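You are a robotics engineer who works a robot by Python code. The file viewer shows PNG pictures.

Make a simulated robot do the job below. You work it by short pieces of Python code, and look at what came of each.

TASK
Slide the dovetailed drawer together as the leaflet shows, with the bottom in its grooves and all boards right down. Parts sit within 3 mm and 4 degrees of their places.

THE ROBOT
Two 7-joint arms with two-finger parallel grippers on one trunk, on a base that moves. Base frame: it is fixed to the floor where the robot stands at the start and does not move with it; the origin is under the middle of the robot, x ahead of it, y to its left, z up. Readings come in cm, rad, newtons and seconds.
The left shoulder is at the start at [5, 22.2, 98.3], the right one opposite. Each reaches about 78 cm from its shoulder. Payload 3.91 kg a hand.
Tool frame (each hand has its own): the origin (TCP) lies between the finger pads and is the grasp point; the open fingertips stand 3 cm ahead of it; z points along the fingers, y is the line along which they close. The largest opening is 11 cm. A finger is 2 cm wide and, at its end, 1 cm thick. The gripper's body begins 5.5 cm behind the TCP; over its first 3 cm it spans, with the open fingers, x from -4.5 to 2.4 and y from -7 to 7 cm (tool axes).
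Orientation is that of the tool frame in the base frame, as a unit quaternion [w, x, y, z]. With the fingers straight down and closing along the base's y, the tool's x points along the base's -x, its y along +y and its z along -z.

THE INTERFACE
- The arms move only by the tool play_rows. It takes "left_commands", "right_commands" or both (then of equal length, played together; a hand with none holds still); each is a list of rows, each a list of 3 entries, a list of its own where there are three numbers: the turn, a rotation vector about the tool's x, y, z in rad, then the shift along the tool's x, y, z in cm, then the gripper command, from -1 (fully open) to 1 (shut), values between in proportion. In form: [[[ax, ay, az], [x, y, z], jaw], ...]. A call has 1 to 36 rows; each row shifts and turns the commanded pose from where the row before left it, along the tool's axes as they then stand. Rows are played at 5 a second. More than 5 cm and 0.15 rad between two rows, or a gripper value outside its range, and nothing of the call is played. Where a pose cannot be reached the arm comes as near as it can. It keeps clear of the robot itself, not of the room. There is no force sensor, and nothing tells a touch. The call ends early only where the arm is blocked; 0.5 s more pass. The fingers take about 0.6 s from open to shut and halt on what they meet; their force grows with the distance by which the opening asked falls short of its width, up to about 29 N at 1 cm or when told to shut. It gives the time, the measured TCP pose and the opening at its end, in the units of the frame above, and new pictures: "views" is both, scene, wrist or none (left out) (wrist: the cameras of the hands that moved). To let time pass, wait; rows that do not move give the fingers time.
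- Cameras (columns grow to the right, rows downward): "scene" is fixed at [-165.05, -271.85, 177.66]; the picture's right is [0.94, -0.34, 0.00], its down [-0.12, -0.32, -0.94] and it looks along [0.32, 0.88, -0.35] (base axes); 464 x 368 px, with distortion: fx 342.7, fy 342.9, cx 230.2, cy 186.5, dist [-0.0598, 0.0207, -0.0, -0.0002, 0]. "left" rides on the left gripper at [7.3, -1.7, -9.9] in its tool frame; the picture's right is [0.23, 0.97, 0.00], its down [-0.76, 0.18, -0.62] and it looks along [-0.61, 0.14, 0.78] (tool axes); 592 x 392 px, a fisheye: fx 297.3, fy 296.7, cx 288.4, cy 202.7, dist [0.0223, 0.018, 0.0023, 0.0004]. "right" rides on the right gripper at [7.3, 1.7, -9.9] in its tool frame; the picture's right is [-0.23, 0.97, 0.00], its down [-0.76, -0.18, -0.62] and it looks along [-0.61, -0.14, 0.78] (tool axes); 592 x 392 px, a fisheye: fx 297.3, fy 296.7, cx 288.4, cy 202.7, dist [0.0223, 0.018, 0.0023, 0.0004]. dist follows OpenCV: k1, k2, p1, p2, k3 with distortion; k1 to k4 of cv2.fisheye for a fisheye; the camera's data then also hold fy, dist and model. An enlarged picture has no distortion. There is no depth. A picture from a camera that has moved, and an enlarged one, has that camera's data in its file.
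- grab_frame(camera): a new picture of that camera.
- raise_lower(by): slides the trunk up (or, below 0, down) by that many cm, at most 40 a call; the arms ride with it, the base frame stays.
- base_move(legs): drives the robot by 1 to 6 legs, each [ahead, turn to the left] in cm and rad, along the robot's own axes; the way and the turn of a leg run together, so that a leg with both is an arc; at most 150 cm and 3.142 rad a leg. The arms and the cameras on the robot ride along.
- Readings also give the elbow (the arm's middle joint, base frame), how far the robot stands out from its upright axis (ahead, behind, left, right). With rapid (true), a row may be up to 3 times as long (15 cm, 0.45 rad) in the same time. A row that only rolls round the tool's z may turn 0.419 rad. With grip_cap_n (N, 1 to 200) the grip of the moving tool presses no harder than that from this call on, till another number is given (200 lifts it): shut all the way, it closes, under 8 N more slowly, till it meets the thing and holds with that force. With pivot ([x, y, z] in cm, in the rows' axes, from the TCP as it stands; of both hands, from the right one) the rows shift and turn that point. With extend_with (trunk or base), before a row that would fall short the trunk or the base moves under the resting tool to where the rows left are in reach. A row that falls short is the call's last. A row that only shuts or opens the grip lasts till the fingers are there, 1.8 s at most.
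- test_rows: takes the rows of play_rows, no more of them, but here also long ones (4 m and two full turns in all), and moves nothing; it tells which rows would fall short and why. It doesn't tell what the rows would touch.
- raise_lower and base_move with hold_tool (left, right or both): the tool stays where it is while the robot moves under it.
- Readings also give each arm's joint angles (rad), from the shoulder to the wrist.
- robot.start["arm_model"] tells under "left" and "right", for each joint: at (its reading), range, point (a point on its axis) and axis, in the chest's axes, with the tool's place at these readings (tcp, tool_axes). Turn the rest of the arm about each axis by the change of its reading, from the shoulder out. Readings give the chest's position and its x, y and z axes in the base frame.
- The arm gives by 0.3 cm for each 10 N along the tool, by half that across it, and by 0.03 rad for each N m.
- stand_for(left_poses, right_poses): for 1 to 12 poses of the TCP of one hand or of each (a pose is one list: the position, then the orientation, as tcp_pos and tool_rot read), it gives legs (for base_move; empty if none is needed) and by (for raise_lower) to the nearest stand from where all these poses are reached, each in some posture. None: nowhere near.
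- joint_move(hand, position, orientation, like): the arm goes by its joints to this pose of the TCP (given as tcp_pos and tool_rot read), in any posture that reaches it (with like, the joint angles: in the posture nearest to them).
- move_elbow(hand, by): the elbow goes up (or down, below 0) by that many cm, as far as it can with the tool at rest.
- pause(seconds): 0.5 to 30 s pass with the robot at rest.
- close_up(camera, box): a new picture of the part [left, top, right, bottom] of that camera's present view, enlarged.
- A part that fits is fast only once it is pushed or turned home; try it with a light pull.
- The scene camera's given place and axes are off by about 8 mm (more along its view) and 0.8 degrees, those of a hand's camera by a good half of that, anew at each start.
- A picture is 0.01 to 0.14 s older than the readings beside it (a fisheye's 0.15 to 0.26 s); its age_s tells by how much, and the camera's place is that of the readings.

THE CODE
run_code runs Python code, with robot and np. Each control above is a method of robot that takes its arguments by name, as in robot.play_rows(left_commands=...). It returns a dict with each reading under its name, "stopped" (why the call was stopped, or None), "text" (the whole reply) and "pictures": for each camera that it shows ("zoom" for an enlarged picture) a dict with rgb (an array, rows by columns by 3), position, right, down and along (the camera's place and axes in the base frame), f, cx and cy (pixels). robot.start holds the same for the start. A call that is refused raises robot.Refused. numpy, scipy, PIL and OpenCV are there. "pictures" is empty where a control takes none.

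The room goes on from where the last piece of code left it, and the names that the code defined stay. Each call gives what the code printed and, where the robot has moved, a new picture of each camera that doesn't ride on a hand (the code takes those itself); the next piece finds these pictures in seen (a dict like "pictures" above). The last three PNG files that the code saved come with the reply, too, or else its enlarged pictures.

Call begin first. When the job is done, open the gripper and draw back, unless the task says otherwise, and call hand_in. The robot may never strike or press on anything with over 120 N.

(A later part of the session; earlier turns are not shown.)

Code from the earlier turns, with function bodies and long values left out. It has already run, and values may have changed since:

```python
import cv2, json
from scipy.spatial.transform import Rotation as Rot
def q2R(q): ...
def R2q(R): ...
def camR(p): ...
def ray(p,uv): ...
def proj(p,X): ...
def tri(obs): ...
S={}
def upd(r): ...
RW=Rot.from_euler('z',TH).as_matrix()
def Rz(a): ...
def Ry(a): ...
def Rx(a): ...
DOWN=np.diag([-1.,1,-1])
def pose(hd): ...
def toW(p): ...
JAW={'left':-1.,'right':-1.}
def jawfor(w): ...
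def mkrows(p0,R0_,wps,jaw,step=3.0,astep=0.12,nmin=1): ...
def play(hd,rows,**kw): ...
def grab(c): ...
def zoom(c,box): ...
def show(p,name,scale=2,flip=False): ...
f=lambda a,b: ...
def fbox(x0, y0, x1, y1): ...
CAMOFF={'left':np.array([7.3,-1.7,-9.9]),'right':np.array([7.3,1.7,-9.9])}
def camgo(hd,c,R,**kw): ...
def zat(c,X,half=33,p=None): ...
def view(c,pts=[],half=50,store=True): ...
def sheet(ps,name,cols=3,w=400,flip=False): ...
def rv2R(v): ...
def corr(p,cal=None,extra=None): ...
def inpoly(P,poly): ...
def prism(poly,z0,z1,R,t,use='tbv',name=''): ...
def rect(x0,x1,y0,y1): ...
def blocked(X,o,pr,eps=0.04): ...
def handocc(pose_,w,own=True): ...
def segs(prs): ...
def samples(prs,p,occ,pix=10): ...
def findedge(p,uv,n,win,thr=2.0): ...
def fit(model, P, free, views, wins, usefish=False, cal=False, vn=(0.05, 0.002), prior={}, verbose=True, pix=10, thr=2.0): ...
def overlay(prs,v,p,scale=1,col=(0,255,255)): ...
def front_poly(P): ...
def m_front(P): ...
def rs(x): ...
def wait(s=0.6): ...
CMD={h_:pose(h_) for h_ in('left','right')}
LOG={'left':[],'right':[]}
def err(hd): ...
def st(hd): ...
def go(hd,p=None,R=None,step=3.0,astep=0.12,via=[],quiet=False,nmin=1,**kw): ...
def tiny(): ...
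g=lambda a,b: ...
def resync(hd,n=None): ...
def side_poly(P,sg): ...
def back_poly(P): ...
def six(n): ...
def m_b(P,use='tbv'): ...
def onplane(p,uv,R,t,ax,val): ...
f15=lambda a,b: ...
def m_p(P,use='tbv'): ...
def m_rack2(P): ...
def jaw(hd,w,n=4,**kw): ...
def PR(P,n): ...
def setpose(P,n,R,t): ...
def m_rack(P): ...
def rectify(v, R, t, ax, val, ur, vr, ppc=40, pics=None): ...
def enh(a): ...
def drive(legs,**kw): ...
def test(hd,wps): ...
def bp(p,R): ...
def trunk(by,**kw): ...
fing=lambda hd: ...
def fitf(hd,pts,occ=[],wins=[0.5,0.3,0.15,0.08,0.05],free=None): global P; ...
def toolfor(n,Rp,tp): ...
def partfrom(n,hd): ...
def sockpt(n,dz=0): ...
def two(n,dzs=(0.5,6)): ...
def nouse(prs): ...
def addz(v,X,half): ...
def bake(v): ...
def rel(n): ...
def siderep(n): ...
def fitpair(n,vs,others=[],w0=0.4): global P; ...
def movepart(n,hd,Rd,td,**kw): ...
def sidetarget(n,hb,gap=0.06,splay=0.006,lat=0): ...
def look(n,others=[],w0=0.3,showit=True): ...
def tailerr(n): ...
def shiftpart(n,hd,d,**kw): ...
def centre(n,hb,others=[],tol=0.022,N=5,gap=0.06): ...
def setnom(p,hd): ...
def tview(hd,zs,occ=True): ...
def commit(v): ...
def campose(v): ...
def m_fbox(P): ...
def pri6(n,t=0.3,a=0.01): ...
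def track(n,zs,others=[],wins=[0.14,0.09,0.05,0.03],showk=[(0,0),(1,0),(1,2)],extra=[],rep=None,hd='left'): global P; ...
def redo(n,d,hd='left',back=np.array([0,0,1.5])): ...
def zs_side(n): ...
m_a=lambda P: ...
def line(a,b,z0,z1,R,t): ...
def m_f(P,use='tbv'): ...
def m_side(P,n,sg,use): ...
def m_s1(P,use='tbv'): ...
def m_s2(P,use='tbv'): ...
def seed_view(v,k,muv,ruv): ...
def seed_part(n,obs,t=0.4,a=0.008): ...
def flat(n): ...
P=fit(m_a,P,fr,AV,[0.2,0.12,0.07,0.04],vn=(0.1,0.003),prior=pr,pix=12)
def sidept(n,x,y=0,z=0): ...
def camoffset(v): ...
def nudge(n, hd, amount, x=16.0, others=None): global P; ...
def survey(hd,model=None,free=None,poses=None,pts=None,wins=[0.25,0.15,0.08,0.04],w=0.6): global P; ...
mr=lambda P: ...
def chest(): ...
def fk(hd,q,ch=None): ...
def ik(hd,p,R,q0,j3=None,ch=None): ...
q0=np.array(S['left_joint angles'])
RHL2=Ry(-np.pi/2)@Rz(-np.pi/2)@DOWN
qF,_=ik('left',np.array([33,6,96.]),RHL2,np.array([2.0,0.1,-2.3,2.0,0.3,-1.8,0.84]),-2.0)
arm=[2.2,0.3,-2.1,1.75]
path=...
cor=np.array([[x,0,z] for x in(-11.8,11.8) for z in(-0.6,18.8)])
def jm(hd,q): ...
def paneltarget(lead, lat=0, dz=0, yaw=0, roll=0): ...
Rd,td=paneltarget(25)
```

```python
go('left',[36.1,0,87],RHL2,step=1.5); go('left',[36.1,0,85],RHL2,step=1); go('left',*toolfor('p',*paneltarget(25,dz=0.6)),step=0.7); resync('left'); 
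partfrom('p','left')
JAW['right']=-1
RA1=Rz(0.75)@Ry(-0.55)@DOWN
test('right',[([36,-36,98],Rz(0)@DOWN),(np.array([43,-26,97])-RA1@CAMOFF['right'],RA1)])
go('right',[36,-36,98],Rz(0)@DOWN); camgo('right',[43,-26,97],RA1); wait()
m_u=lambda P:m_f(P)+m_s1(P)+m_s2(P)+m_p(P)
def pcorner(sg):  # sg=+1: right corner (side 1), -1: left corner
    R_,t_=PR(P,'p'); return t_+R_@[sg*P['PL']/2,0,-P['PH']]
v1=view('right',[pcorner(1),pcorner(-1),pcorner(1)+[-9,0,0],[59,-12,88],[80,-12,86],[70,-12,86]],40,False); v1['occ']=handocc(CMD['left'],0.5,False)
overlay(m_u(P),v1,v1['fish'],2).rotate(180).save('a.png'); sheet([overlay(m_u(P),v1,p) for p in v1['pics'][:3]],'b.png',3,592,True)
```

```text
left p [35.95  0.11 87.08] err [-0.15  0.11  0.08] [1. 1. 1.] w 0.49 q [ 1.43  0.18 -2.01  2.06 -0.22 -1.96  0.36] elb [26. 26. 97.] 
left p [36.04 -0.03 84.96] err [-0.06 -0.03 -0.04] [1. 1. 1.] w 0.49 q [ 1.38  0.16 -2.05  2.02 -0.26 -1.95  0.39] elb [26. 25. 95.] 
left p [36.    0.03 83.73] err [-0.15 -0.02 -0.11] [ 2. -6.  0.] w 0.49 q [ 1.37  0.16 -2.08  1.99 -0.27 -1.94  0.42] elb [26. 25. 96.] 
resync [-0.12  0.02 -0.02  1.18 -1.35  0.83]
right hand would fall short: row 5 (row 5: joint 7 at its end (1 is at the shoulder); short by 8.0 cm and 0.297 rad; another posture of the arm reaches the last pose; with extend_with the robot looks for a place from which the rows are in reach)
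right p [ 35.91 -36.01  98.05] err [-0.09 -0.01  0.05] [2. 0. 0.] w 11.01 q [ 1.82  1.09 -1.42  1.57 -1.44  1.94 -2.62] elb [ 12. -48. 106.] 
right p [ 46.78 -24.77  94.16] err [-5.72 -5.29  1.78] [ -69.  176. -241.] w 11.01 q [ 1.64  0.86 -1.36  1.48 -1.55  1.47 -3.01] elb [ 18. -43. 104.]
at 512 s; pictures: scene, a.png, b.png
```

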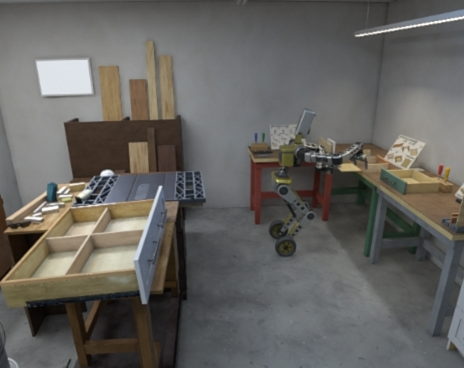

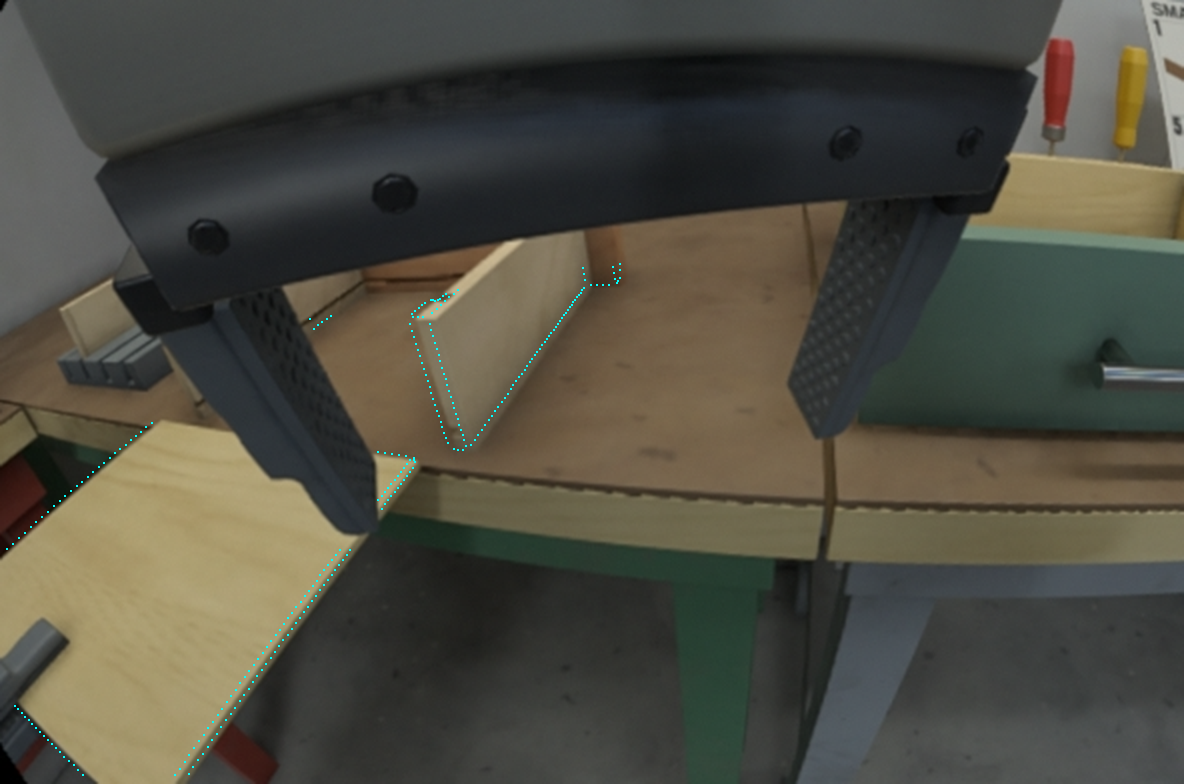

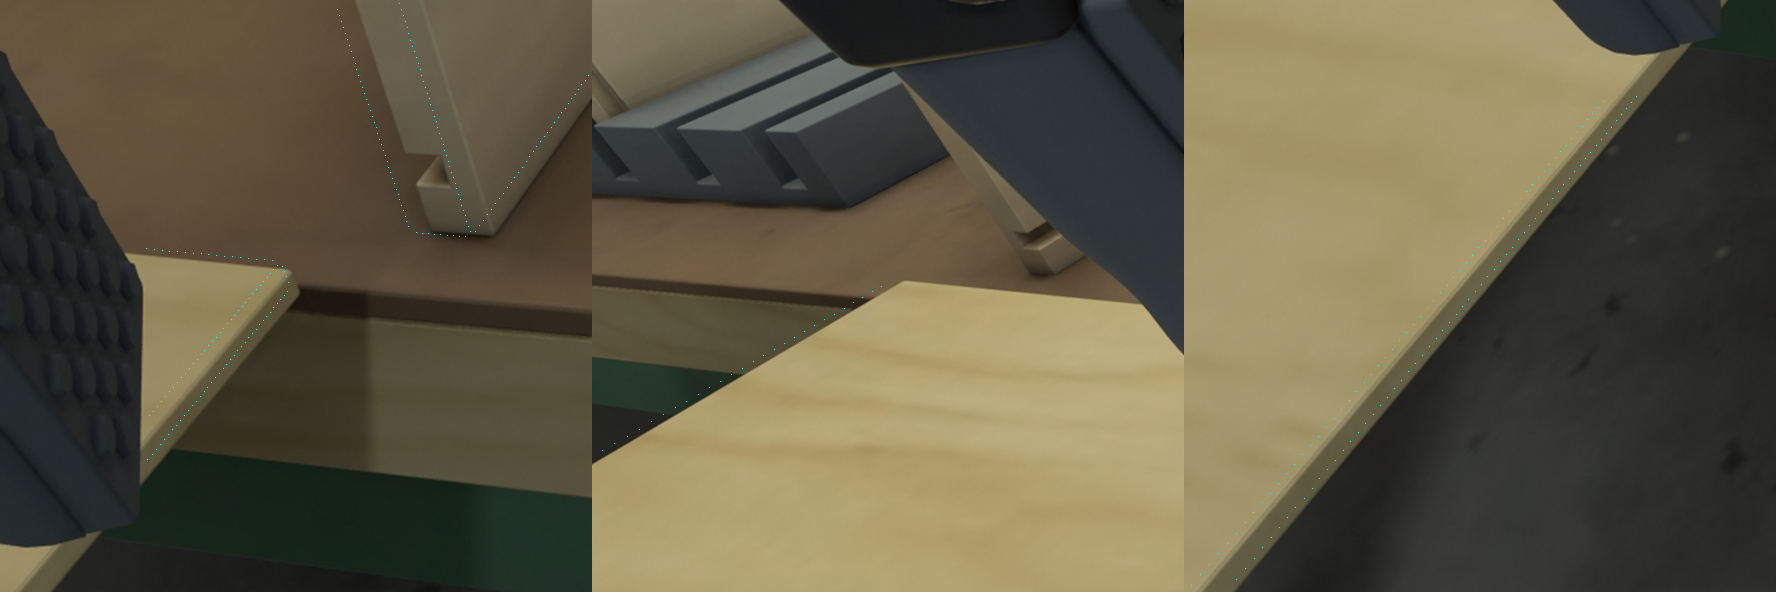

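```python
CMD['right']=pose('right'); LOG['right']=[]
def go(hd,p=None,R=None,step=3.0,astep=0.12,via=[],quiet=False,nmin=1,tol=1.0,**kw):
    p0,R0_=CMD[hd]
    if R is None: R=R0_
    if p is None: p=p0
    r=play(hd,mkrows(p0,R0_,list(via)+[(p,R)],JAW[hd],step,astep,nmin),**kw)
    CMD[hd]=(np.array(p,float),R.copy()); e=err(hd)
    if r['stopped'] or np.linalg.norm(e[:3])>tol or np.linalg.norm(e[3:])>50:
        st(hd); print(r['text'][:400]); CMD[hd]=pose(hd); LOG[hd]=[]; raise RuntimeError('fell short')
    LOG[hd].append(e)
    if not quiet: st(hd)
    return r
JAW['right']=jawfor(0.6)
RC=Rz(0.12)@Ry(-0.45)@DOWN
go('right',[48,-18,98],Rz(0.2)@Ry(-0.4)@DOWN)
camgo('right',[42,-1,100],RC); wait()
def pz(): return [pcorner(1),pcorner(-1),pcorner(1)+[-7,0,0],pcorner(-1)+[-7,0,0],[59,-12,88],[59,12,88],[72,-12,84],[72,12,84]]
v2=view('right',pz(),40,False); v2['occ']=handocc(CMD['left'],0.5,False)
v3=view('left',[[55,4,83],[80,5,84],[80,-6,84],[40,2,83]],40,False); v3['occ']=handocc(CMD['right'],0.6,False)
sheet([overlay(m_u(P),v,v['fish'],1.5) for v in(v2,v3)],'a.png',2,888,True); sheet([overlay(m_u(P),v2,p) for p in v2['pics'][:2]]+[overlay(m_u(P),v3,v3['pics'][0])],'b.png',3,592,True)
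```

```text
right p [ 48.   -18.27  97.96] err [-0.   -0.27 -0.04] [-0.  1. -5.] w 0.6 q [ 1.74  0.66 -1.39  1.48 -1.69  1.54 -2.52] elb [ 21. -39. 107.] 
right p [53.21 -1.5  94.26] err [ 0.2  -0.11 -0.  ] [-1.  1.  5.] w 0.6 q [ 1.71  0.12 -1.47  1.03 -1.83  1.42 -2.35] elb [ 26. -24. 106.]
at 515 s; pictures: scene, a.png, b.png
```

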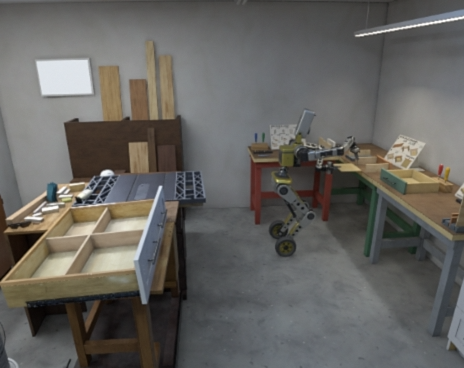

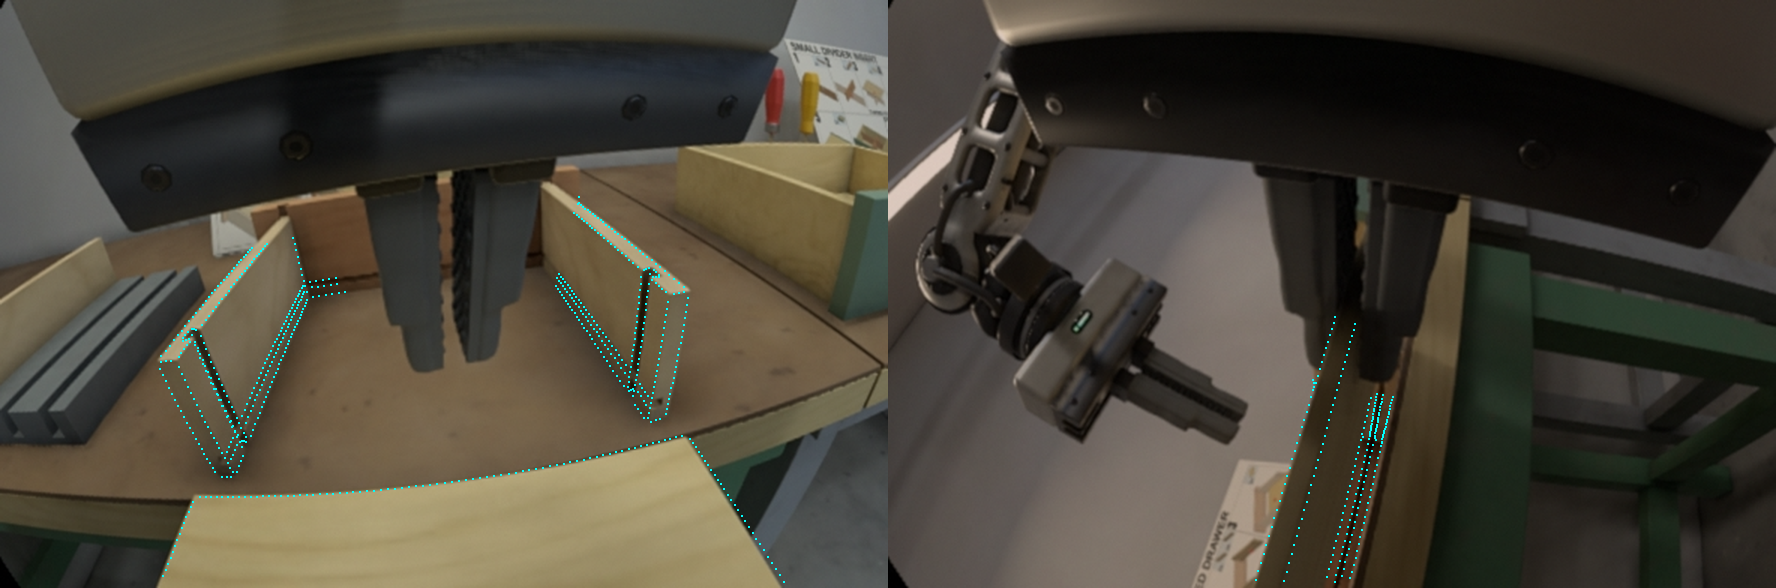

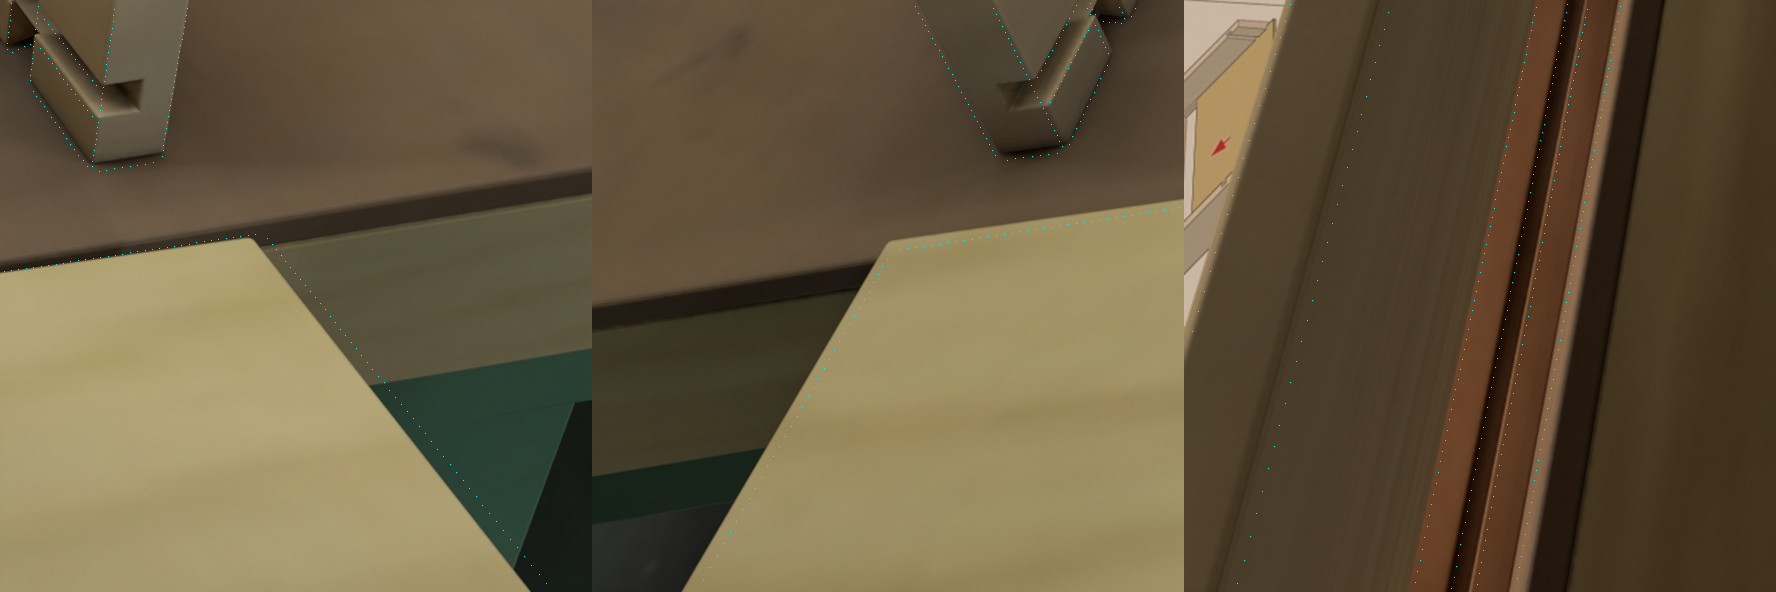

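```python
P['GD']=0.6; P['EA']=56.45
def m_side(P,n,sg,use):
    R,t=PR(P,n); y=sg*(P['ST']/2+0.004); H=P['SH']; x=P['SL']+0.004
    return [prism(side_poly(P,sg),-H,0,R,t,use),line((0.1,y),(P['Sx']-0.5,y),P['G0']-H,P['G1']-H,R,t),line((P['Sx']+0.5,y),(P['SL']-0.05,y),P['G0']-H,P['G1']-H,R,t),
            prism([(x,y),(x,y-sg*P['GD'])],P['G0']-H,P['G1']-H,R,t,'tbv')]
def m_edge(P): return [prism([(P['EA'],-30),(P['EA'],30)],P['fz']-0.001,P['fz'],np.eye(3),[0,0,0],'t')]
m_U=lambda P:m_f(P)+m_s1(P)+m_s2(P)
P['ST']=1.17;P['Sw']=1.16
def seed_view(v,k,muv,ruv):
    pc=corr(v['pics'][k],None,v.get('ex',np.zeros(6))); a=ray(pc,g(*muv))[1]@camR(pc); b=ray(pc,g(*ruv))[1]@camR(pc)
    v['ex']=v.get('ex',np.zeros(6)); v['ex'][3:]+=np.cross(b,a); bake(v)
seed_view(v1,0,(470,236),(492,235))
for v in(v1,v2,v3):
    fit(lambda P:m_U(P)+nouse(m_p(P)),P,[],[v],[0.22,0.12,0.06],vn=(0.15,0.003)); bake(v)
def panelrep(n='p'):
    out=[]
    for sg,s in((1,'s1'),(-1,'s2')):
        R_,t_=PR(P,s); c=(pcorner(sg)-t_)@R_
        out.append([c[0]-P['SL'], (P['GD']-P['ST']/2)-sg*c[1], c[2]+P['SH']-(P['G0']+P['G1'])/2])
    Rr,tr=rel('p'); Rl=np.array([[0,1,0],[0,0,1],[1,0,0]],float).T
    print('corners (behind end, lateral room, dz): R',np.round(out[0],3).tolist(),'L',np.round(out[1],3).tolist(),'rot mrad',np.round(Rot.from_matrix(Rr@Rl.T).as_rotvec()*1000,1)); return np.array(out)
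pr=pri6('p',0.3,0.01); pr.update(PL=.08,PH=.15)
P=fit(lambda P:nouse(m_U(P))+m_p(P),P,six('p'),[v1,v2,v3],[0.3,0.2,0.1],vn=(0.01,0.0003),prior=pr)
pr.update(GD=.05,G0=.03,G1=.03,EA=.3)
P=fit(lambda P:m_u(P)+m_edge(P),P,six('p')+['PL','PH','GD','G0','G1','EA'],[v1,v2,v3],[0.12,0.07,0.04],vn=(0.1,0.002),prior=pr,pix=8); panelrep()
sheet([overlay(m_u(P)+m_edge(P),v,v['pics'][k]) for v,k in[(v2,0),(v2,1),(v3,0),(v1,0),(v1,1),(v3,2)]],'b.png',3,592,True)
```

```text
n 414 med|r| mm 0.055 inl 0.96 
n 1976 med|r| mm 0.170 inl 0.80 
n 1151 med|r| mm 0.160 inl 0.76 
n 643 med|r| mm 0.041 inl 0.78 px=35.462(0.015) py=0.356(0.018) pz=83.791(0.009) pyaw=-0.006(0.001) ppit=0.003(0.000) prol=0.005(0.001)
n 5076 med|r| mm 0.074 inl 0.91 px=35.396(0.067) py=0.313(0.007) pz=83.807(0.005) pyaw=-0.005(0.000) ppit=0.002(0.000) prol=0.005(0.000) PL=23.494(0.007) PH=19.445(0.065) GD=0.591(0.010) G0=1.009(0.002) G1=1.611(0.002) EA=56.426(0.008)
corners (behind end, lateral room, dz): R [3.307, 0.465, 0.427] L [3.056, 0.058, 0.511] rot mrad [-4.6 -2.1 -5.3]
at 515 s; pictures: b.png
```

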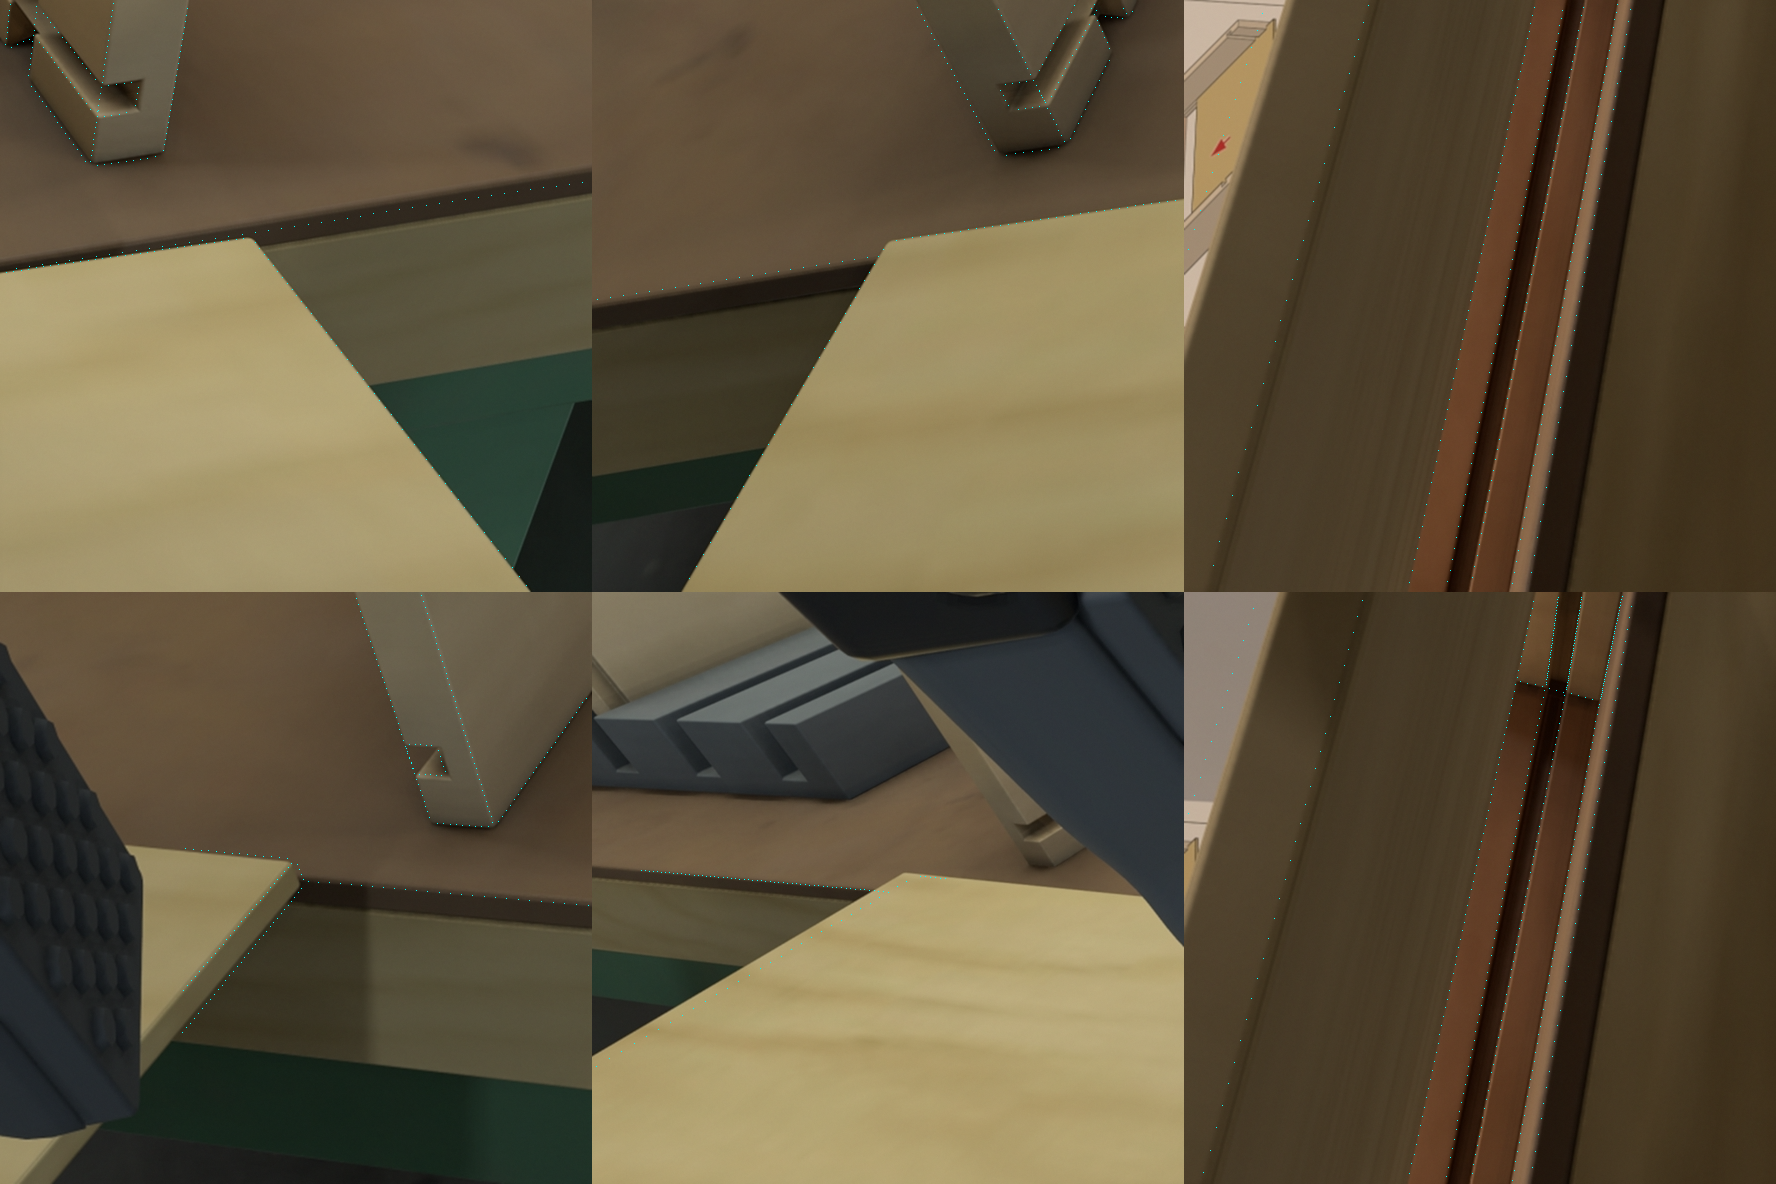

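```python
P['EK']=0.0
def m_edge(P): return [prism([(P['EA']+30*P['EK'],-30),(P['EA']-30*P['EK'],30)],P['fz']-0.001,P['fz'],np.eye(3),[0,0,0],'t')]
def m_pl(P):
    R,t=PR(P,'p'); a=P['PL']/2; h_=P['PT']/2
    return [prism(rect(-a,a,-h_,h_),-P['PH'],0,R,t,'bv')]
m_u=lambda P:m_U(P)+m_pl(P)+m_edge(P)
Rd,td=paneltarget(22.4,lat=0.06,dz=0.0)
movepart('p','left',Rd,td+[-2,0,0],step=0.4,quiet=True); movepart('p','left',Rd,td,step=0.25); wait()
def pviews(kind):
    if kind=='own': v=view('left',[[57,4,83],[80,5,84],[80,-8,84]],40,False); v['occ']=handocc(CMD['right'],S['right_width'],False)
    else: v=view('right',[],40,False); [addz(v,X,hf) for X,hf in zip(pz(),[30,30,45,45,40,40,45,45])]; v['occ']=handocc(CMD['left'],0.5,False)
    return v
v2=pviews('c'); v3=pviews('own')
camgo('right',[40,-19,93],Rz(0.3)@Ry(-0.75)@DOWN); wait(); v1=pviews('r')
for v in(v1,v2,v3):
    fit(lambda P:m_U(P)+nouse(m_p(P)),P,[],[v],[0.35,0.22,0.12,0.06],vn=(0.15,0.003)); bake(v)
P=fit(lambda P:nouse(m_U(P))+m_pl(P),P,six('p'),[v1,v2,v3],[0.25,0.15,0.1],vn=(0.01,0.0003),prior=pri6('p',0.3,0.01))
pr=pri6('p',0.3,0.01); pr.update(PL=.05,EA=.3,EK=.02,**pri6('s1',0.03,0.002),**pri6('s2',0.03,0.002))
P=fit(m_u,P,six('p')+['PL','EA','EK','s1x','s1yaw','s1rol','s2x','s2yaw','s2rol'],[v1,v2,v3],[0.12,0.07,0.04],vn=(0.1,0.002),prior=pr,pix=8); panelrep()
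sheet([overlay(m_u(P),v,v['pics'][k]) for v,k in[(v2,0),(v2,1),(v3,0),(v1,0),(v1,1),(v3,2)]],'b.png',3,592,True)
```

```text
left p [38.79 -0.29 83.11] err [ 0.06 -0.03 -0.18] [-3. -2.  6.] w 0.49 q [ 1.37  0.16 -2.06  1.9  -0.26 -1.85  0.43] elb [26. 25. 96.] 
right p [ 52.21 -17.18  90.61] err [ 0.15 -0.13 -0.12] [ 4. -2.  4.] w 0.6 q [ 1.52  0.77 -1.43  1.63 -2.03  1.04 -2.49] elb [ 19. -42. 102.] 
n 965 med|r| mm 0.179 inl 0.68 
n 2191 med|r| mm 0.131 inl 0.82 
n 971 med|r| mm 0.106 inl 0.88 
n 855 med|r| mm 0.090 inl 0.84 px=38.135(0.014) py=-0.004(0.014) pz=83.261(0.023) pyaw=0.002(0.001) ppit=-0.000(0.001) prol=-0.006(0.000)
n 6322 med|r| mm 0.090 inl 0.87 px=38.121(0.011) py=0.015(0.030) pz=83.209(0.010) pyaw=0.001(0.001) ppit=-0.001(0.001) prol=-0.006(0.000) PL=23.580(0.008) EA=56.369(0.012) EK=0.004(0.001) s1x=79.869(0.016) s1yaw=0.016(0.001) s1rol=0.005(0.000) s2x=79.816(0.012) s2yaw=-0.001(0.001) s2rol=0.004(0.000)
corners (behind end, lateral room, dz): R [0.48, 0.252, 0.018] L [0.395, 0.184, -0.15] rot mrad [5.9 0.9 1.4]
at 521 s; pictures: scene, b.png
```

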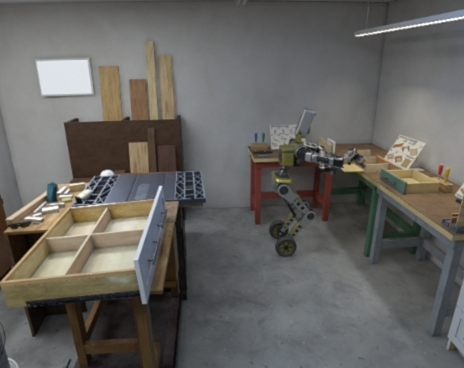

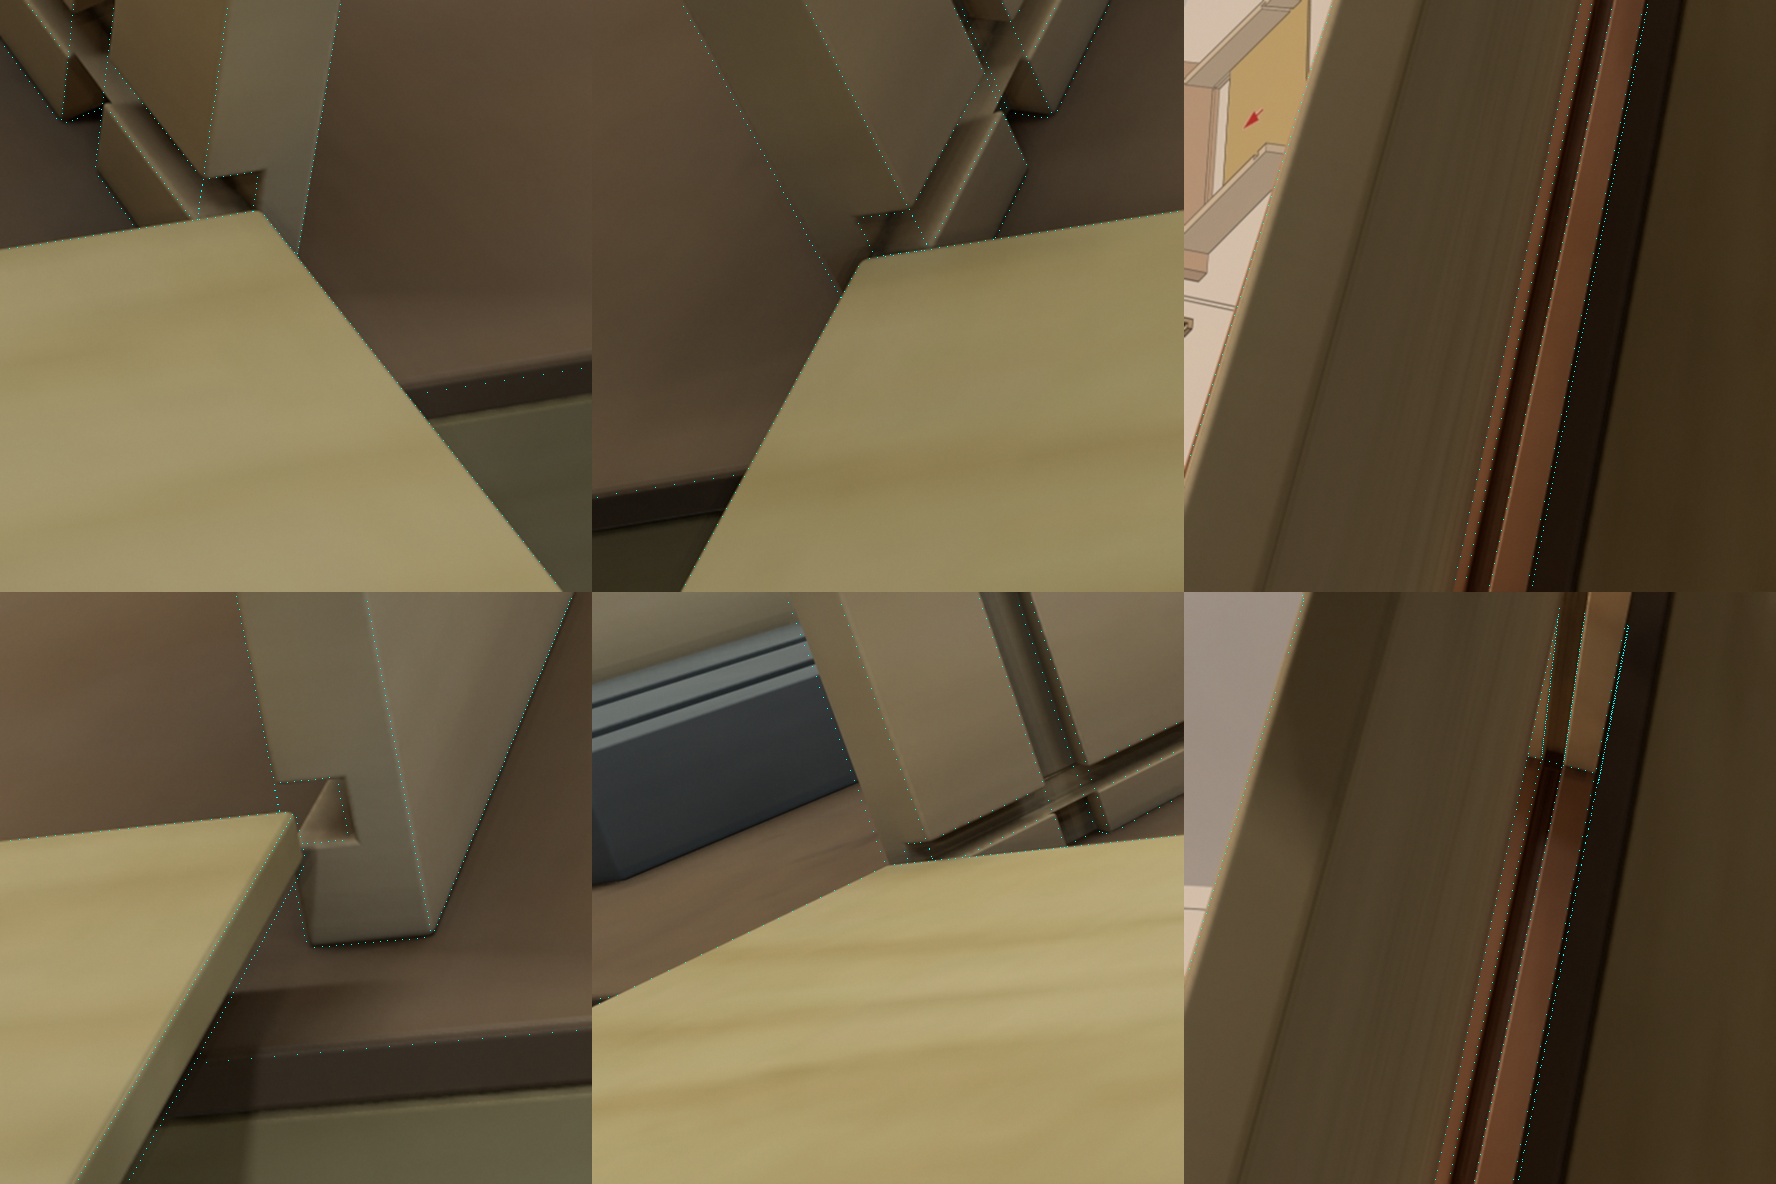

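```python
def T2(k,a,b): return tri([(corr(v2['pics'][k],None,v2['ex']),g(*a)),(corr(v1['pics'][k],None,v1['ex']),g(*b))])
for k,pts in[(0,[((205,178),(276,779)),((263,171),(345,775)),((259,209),(293,811))]),(1,[((908,208),(927,841)),((855,216),(888,845)),((863,259),(891,864))])]:
    r_=[T2(k,a,b) for a,b in pts]; print([ (np.round(x[0],3).tolist(),x[1]) for x in r_]); print('corner - notch outer',np.round(r_[2][0]-r_[1][0],3),'corner - notch inner',np.round(r_[2][0]-r_[0][0],3))
print(P['s1z'],P['s2z'],P['s1pit'],P['s2pit'],P['fz'])
```

```text
[([58.024, -11.49, 83.603], [0.01, 0.01]), ([58.047, -12.12, 83.562], [0.01, 0.01]), ([57.548, -11.793, 83.542], [0.01, 0.01])]
corner - notch outer [-0.5   0.33 -0.02] corner - notch inner [-0.48 -0.3  -0.06]
[([58.013, 11.396, 83.599], [0.01, 0.01]), ([57.78, 11.828, 83.761], [0.06, 0.06]), ([57.631, 11.782, 83.375], [0.02, 0.02])]
corner - notch outer [-0.15 -0.05 -0.39] corner - notch inner [-0.38  0.39 -0.22]
89.87751399549595 89.93397410434692 0.0012350542647952907 0.00015201512404838482 81.96054440761179
at 521 s; pictures: none, as the robot has not moved
```

```python
RPOS=[([42,-1,100],RC),([40,-19,93],Rz(0.3)@Ry(-0.75)@DOWN)]; rstate=[1]
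def pmeasure(showit=True,free=[]):
    global P,v1,v2,v3
    wait(); vv={}; v3=pviews('own'); vv[rstate[0]]=pviews('r'); rstate[0]^=1
    camgo('right',*RPOS[rstate[0]],quiet=True); wait(); vv[rstate[0]]=pviews('r'); v2,v1=vv[0],vv[1]
    for v in(v1,v2,v3):
        fit(lambda P:m_U(P)+nouse(m_p(P)),P,[],[v],[0.4,0.25,0.12,0.06],vn=(0.15,0.003),verbose=False); bake(v)
    P=fit(lambda P:nouse(m_U(P))+m_pl(P),P,six('p'),[v1,v2,v3],[0.22,0.15,0.1],vn=(0.01,0.0003),prior=pri6('p',0.2,0.005),verbose=False)
    pr=pri6('p',0.2,0.005); pr.update({k:(0.01 if k[-3:] in('yaw','pit','rol') else 0.1) for k in free})
    P=fit(m_u,P,six('p')+free,[v1,v2,v3],[0.1,0.06,0.04],vn=(0.1,0.002),prior=pr,pix=8); o=panelrep()
    sheet([overlay(m_u(P),v,v['pics'][k]) for v,k in[(v2,0),(v2,1),(v1,0),(v1,1)]],'b.png',4,450,True); return o
def pcorrect(o,adv=0,gain=1.0,back=1.5):
    R_,t_=PR(P,'p'); c=(pcorner(1)+pcorner(-1))/2
    dR=Rx(gain*(o[0,2]-o[1,2])/P['PL']); d=np.array([adv,gain*(o[1,1]-o[0,1])/2,-gain*(o[0,2]+o[1,2])/2])
    Rd=dR@R_; td=c+d+dR@(t_-c)
    if back: movepart('p','left',Rd,td+[-back,0,0],step=0.5,quiet=True)
    movepart('p','left',Rd,td,step=0.25)
o=panelrep(); pcorrect(o,0.1); o=pmeasure()
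```

```text
corners (behind end, lateral room, dz): R [0.48, 0.252, 0.018] L [0.395, 0.184, -0.15] rot mrad [5.9 0.9 1.4]
left p [38.82 -0.39 83.38] err [-0.02 -0.1   0.03] [-2.  1.  4.] w 0.49 q [ 1.36  0.16 -2.05  1.89 -0.27 -1.84  0.42] elb [25. 26. 95.] 
n 6322 med|r| mm 0.100 inl 0.88 px=38.180(0.004) py=-0.008(0.005) pz=83.314(0.009) pyaw=-0.000(0.000) ppit=0.004(0.001) prol=0.002(0.000)
corners (behind end, lateral room, dz): R [0.426, 0.221, -0.05] L [0.332, 0.212, -0.011] rot mrad [-2.9 -2.7  1. ]
at 527 s; pictures: scene, b.png
```

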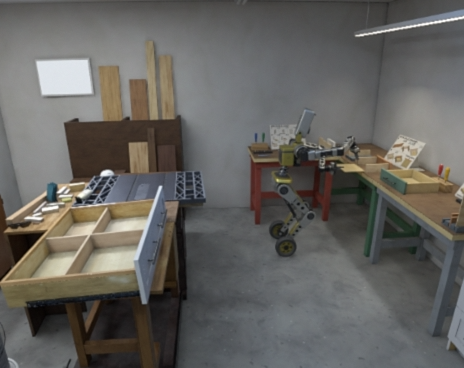

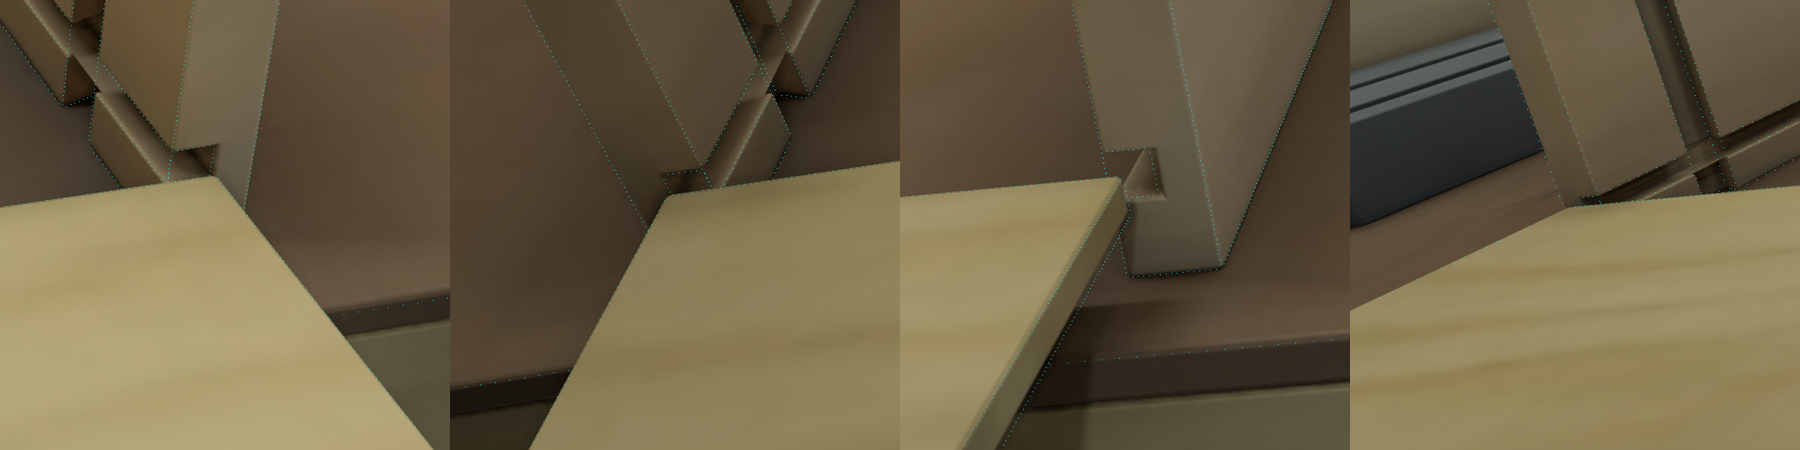

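```python
pcorrect(o,0.22,gain=0.8,back=0); o=pmeasure()
```

```text
left p [39.15 -0.33 83.26] err [ 0.1  -0.03 -0.11] [-1.  1.  4.] w 0.49 q [ 1.36  0.16 -2.05  1.88 -0.27 -1.83  0.42] elb [26. 25. 95.] 
n 5510 med|r| mm 0.085 inl 0.89 px=38.475(0.004) py=-0.023(0.005) pz=83.327(0.008) pyaw=-0.000(0.000) ppit=0.001(0.001) prol=0.001(0.000)
corners (behind end, lateral room, dz): R [0.136, 0.195, -0.044] L [0.032, 0.233, -0.02] rot mrad [-2.3 -3.5  0.6]
at 530 s; pictures: scene, b.png
```

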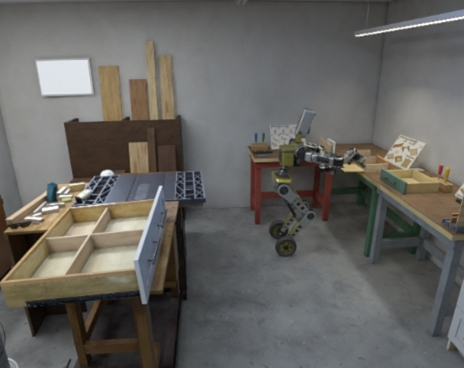

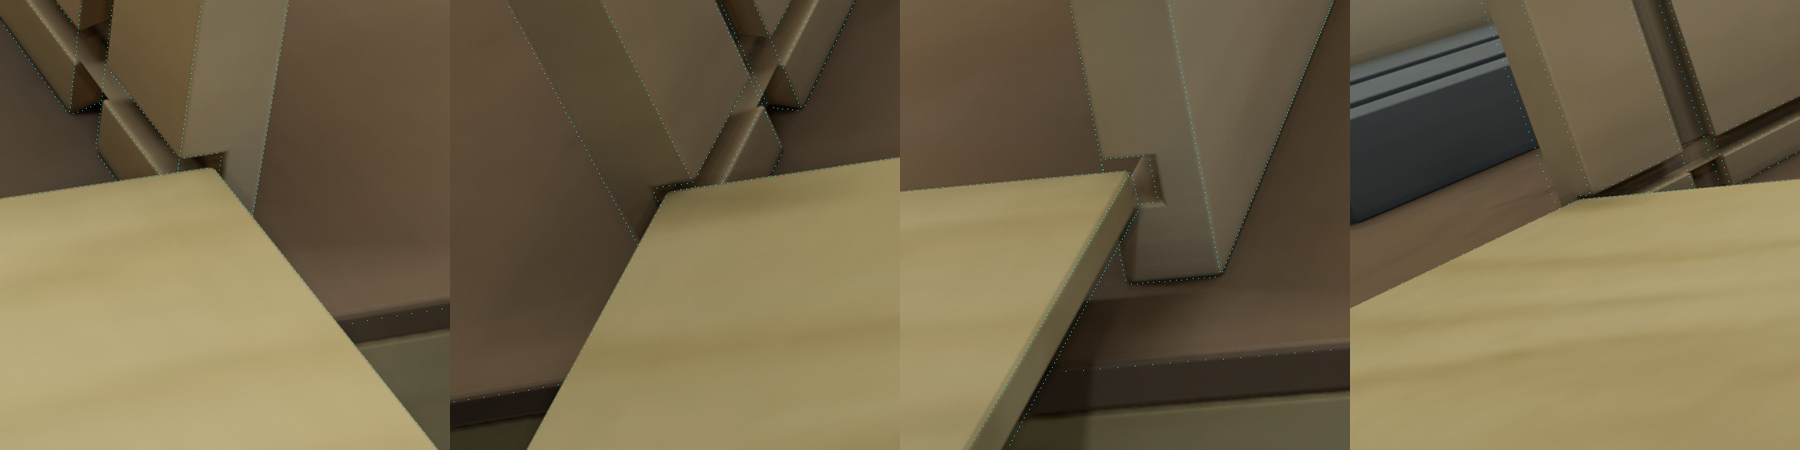

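```python
shiftpart('p','left',[0.02,0,0.035],step=0.1,quiet=True); shiftpart('p','left',[0.6,0,0],step=0.12)
o=pmeasure(); print(np.round(v3['ex0']+v3['ex'],3).tolist(),np.round(v2['ex0']+v2['ex'],3).tolist())
sheet([v.get('pics')[k] for v,k in[(v2,0),(v2,1),(v1,0),(v1,1)]],'a.png',4,450,True)
```

```text
left p [39.76 -0.28 83.43] err [0.09 0.02 0.02] [-2.  5.  4.] w 0.49 q [ 1.39  0.16 -2.06  1.88 -0.24 -1.82  0.44] elb [26. 25. 96.] 
n 5929 med|r| mm 0.113 inl 0.89 px=39.154(0.005) py=0.106(0.006) pz=83.581(0.009) pyaw=-0.006(0.000) ppit=0.012(0.000) prol=-0.001(0.000)
corners (behind end, lateral room, dz): R [-0.469, 0.204, -0.008] L [-0.715, 0.212, -0.01] rot mrad [ -1.3 -15.3  -5.4]
[-0.055, 0.113, -0.384, -0.001, 0.003, -0.004] [0.299, 0.018, -0.135, 0.002, -0.002, 0.001]
at 535 s; pictures: scene, b.png, a.png
```

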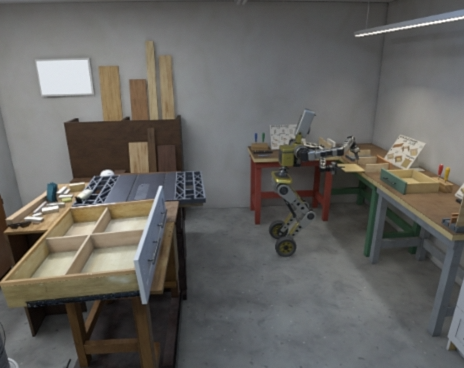

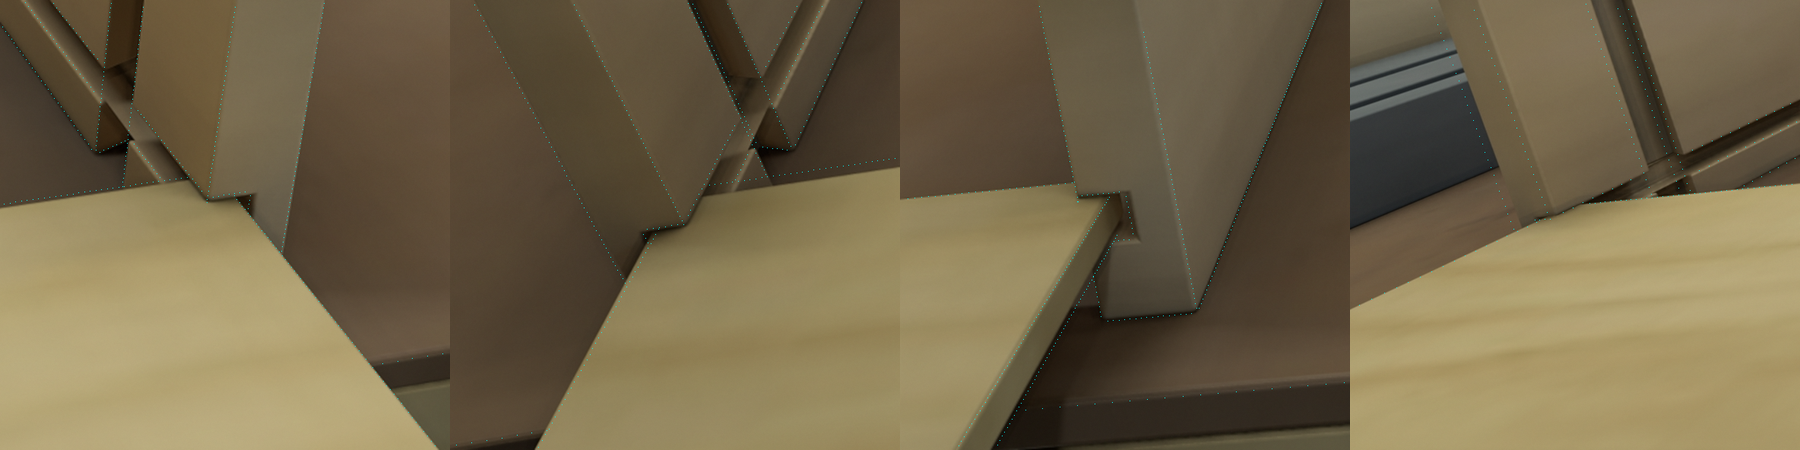

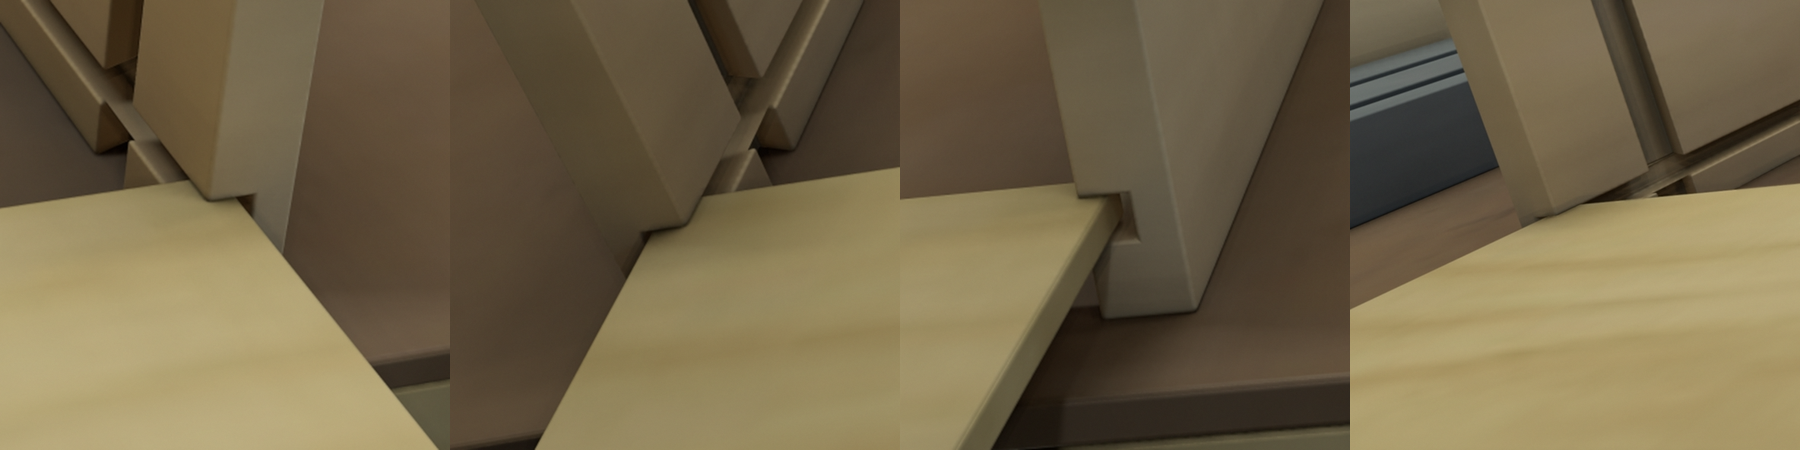

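```python
Rd,td=paneltarget(21.35,lat=0.03); setpose(P,'p',Rd,td)
def marks(c,pts,half=35):
    p=grab(c); bx=[]
    for X in pts:
        u,w=proj(corr({**p,'hand':c}),X)[0]; u=np.clip(u,half,592-half); w=np.clip(w,half,392-half); bx.append([u-half,w-half,u+half,w+half])
    return dict(c=c,bx=bx,ref=[zoom(c,b) for b in bx],d=[np.linalg.norm(np.array(X)-p['position']) for X in pts])
def moved(mk):
    out=[]; ims=[]
    for b,r0,d in zip(mk['bx'],mk['ref'],mk['d']):
        z=zoom(mk['c'],b); a=cv2.cvtColor(r0['rgb'],cv2.COLOR_RGB2GRAY); c=cv2.cvtColor(z['rgb'],cv2.COLOR_RGB2GRAY); H,W=a.shape
        res=cv2.matchTemplate(c,a[H//2-110:H//2+110,W//2-110:W//2+110],cv2.TM_CCOEFF_NORMED); _,mx,_,loc=cv2.minMaxLoc(res)
        out.append([round((loc[0]-(W//2-110))*d/z['f'],2),round((loc[1]-(H//2-110))*d/z['f'],2),round(mx,2)]); ims.append(z)
    print('marks moved (cm right,down in picture, score)',out); return np.array(out)
mk=marks('right',[sidept('s1',20.5),sidept('s2',20.5)])
def pshots(): 
    p=corr({**grab('right'),'hand':'right'}); sheet([zat('right',pcorner(s),35,p) for s in(-1,1)],'a.png',2,592,True)
for d in (1.2,0.8,0.8,1.5):
    shiftpart('p','left',[d,0,0],step=0.2); wait(); mv=moved(mk)
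    if abs(mv[:,:2]).max()>0.2: break
pshots()
```

```text
left p [40.83 -0.46 83.51] err [-0.04 -0.16  0.1 ] [-2.  5.  0.] w 0.49 q [ 1.39  0.16 -2.05  1.84 -0.24 -1.78  0.44] elb [26. 25. 96.] 
marks moved (cm right,down in picture, score) [[np.float64(0.0), np.float64(0.01), 1.0], [np.float64(0.01), np.float64(0.01), 1.0]]
left p [41.61 -0.35 83.46] err [-0.06 -0.06  0.05] [-2.  3.  1.] w 0.49 q [ 1.39  0.17 -2.05  1.82 -0.24 -1.75  0.44] elb [26. 25. 96.] 
marks moved (cm right,down in picture, score) [[np.float64(0.01), np.float64(0.01), 1.0], [np.float64(0.01), np.float64(0.01), 1.0]]
left p [42.47 -0.24 83.34] err [-0.    0.06 -0.07] [-2.  3.  1.] w 0.49 q [ 1.39  0.17 -2.04  1.79 -0.23 -1.72  0.44] elb [26. 25. 97.] 
marks moved (cm right,down in picture, score) [[np.float64(0.01), np.float64(0.01), 1.0], [np.float64(0.03), np.float64(0.01), 1.0]]
left p [44.07 -0.31 83.39] err [ 0.1  -0.02 -0.02] [-2.  2.  3.] w 0.49 q [ 1.4   0.17 -2.03  1.74 -0.23 -1.67  0.44] elb [26. 25. 96.] 
marks moved (cm right,down in picture, score) [[np.float64(0.01), np.float64(0.01), 1.0], [np.float64(0.03), np.float64(0.03), 1.0]]
at 543 s; pictures: scene, a.png
```

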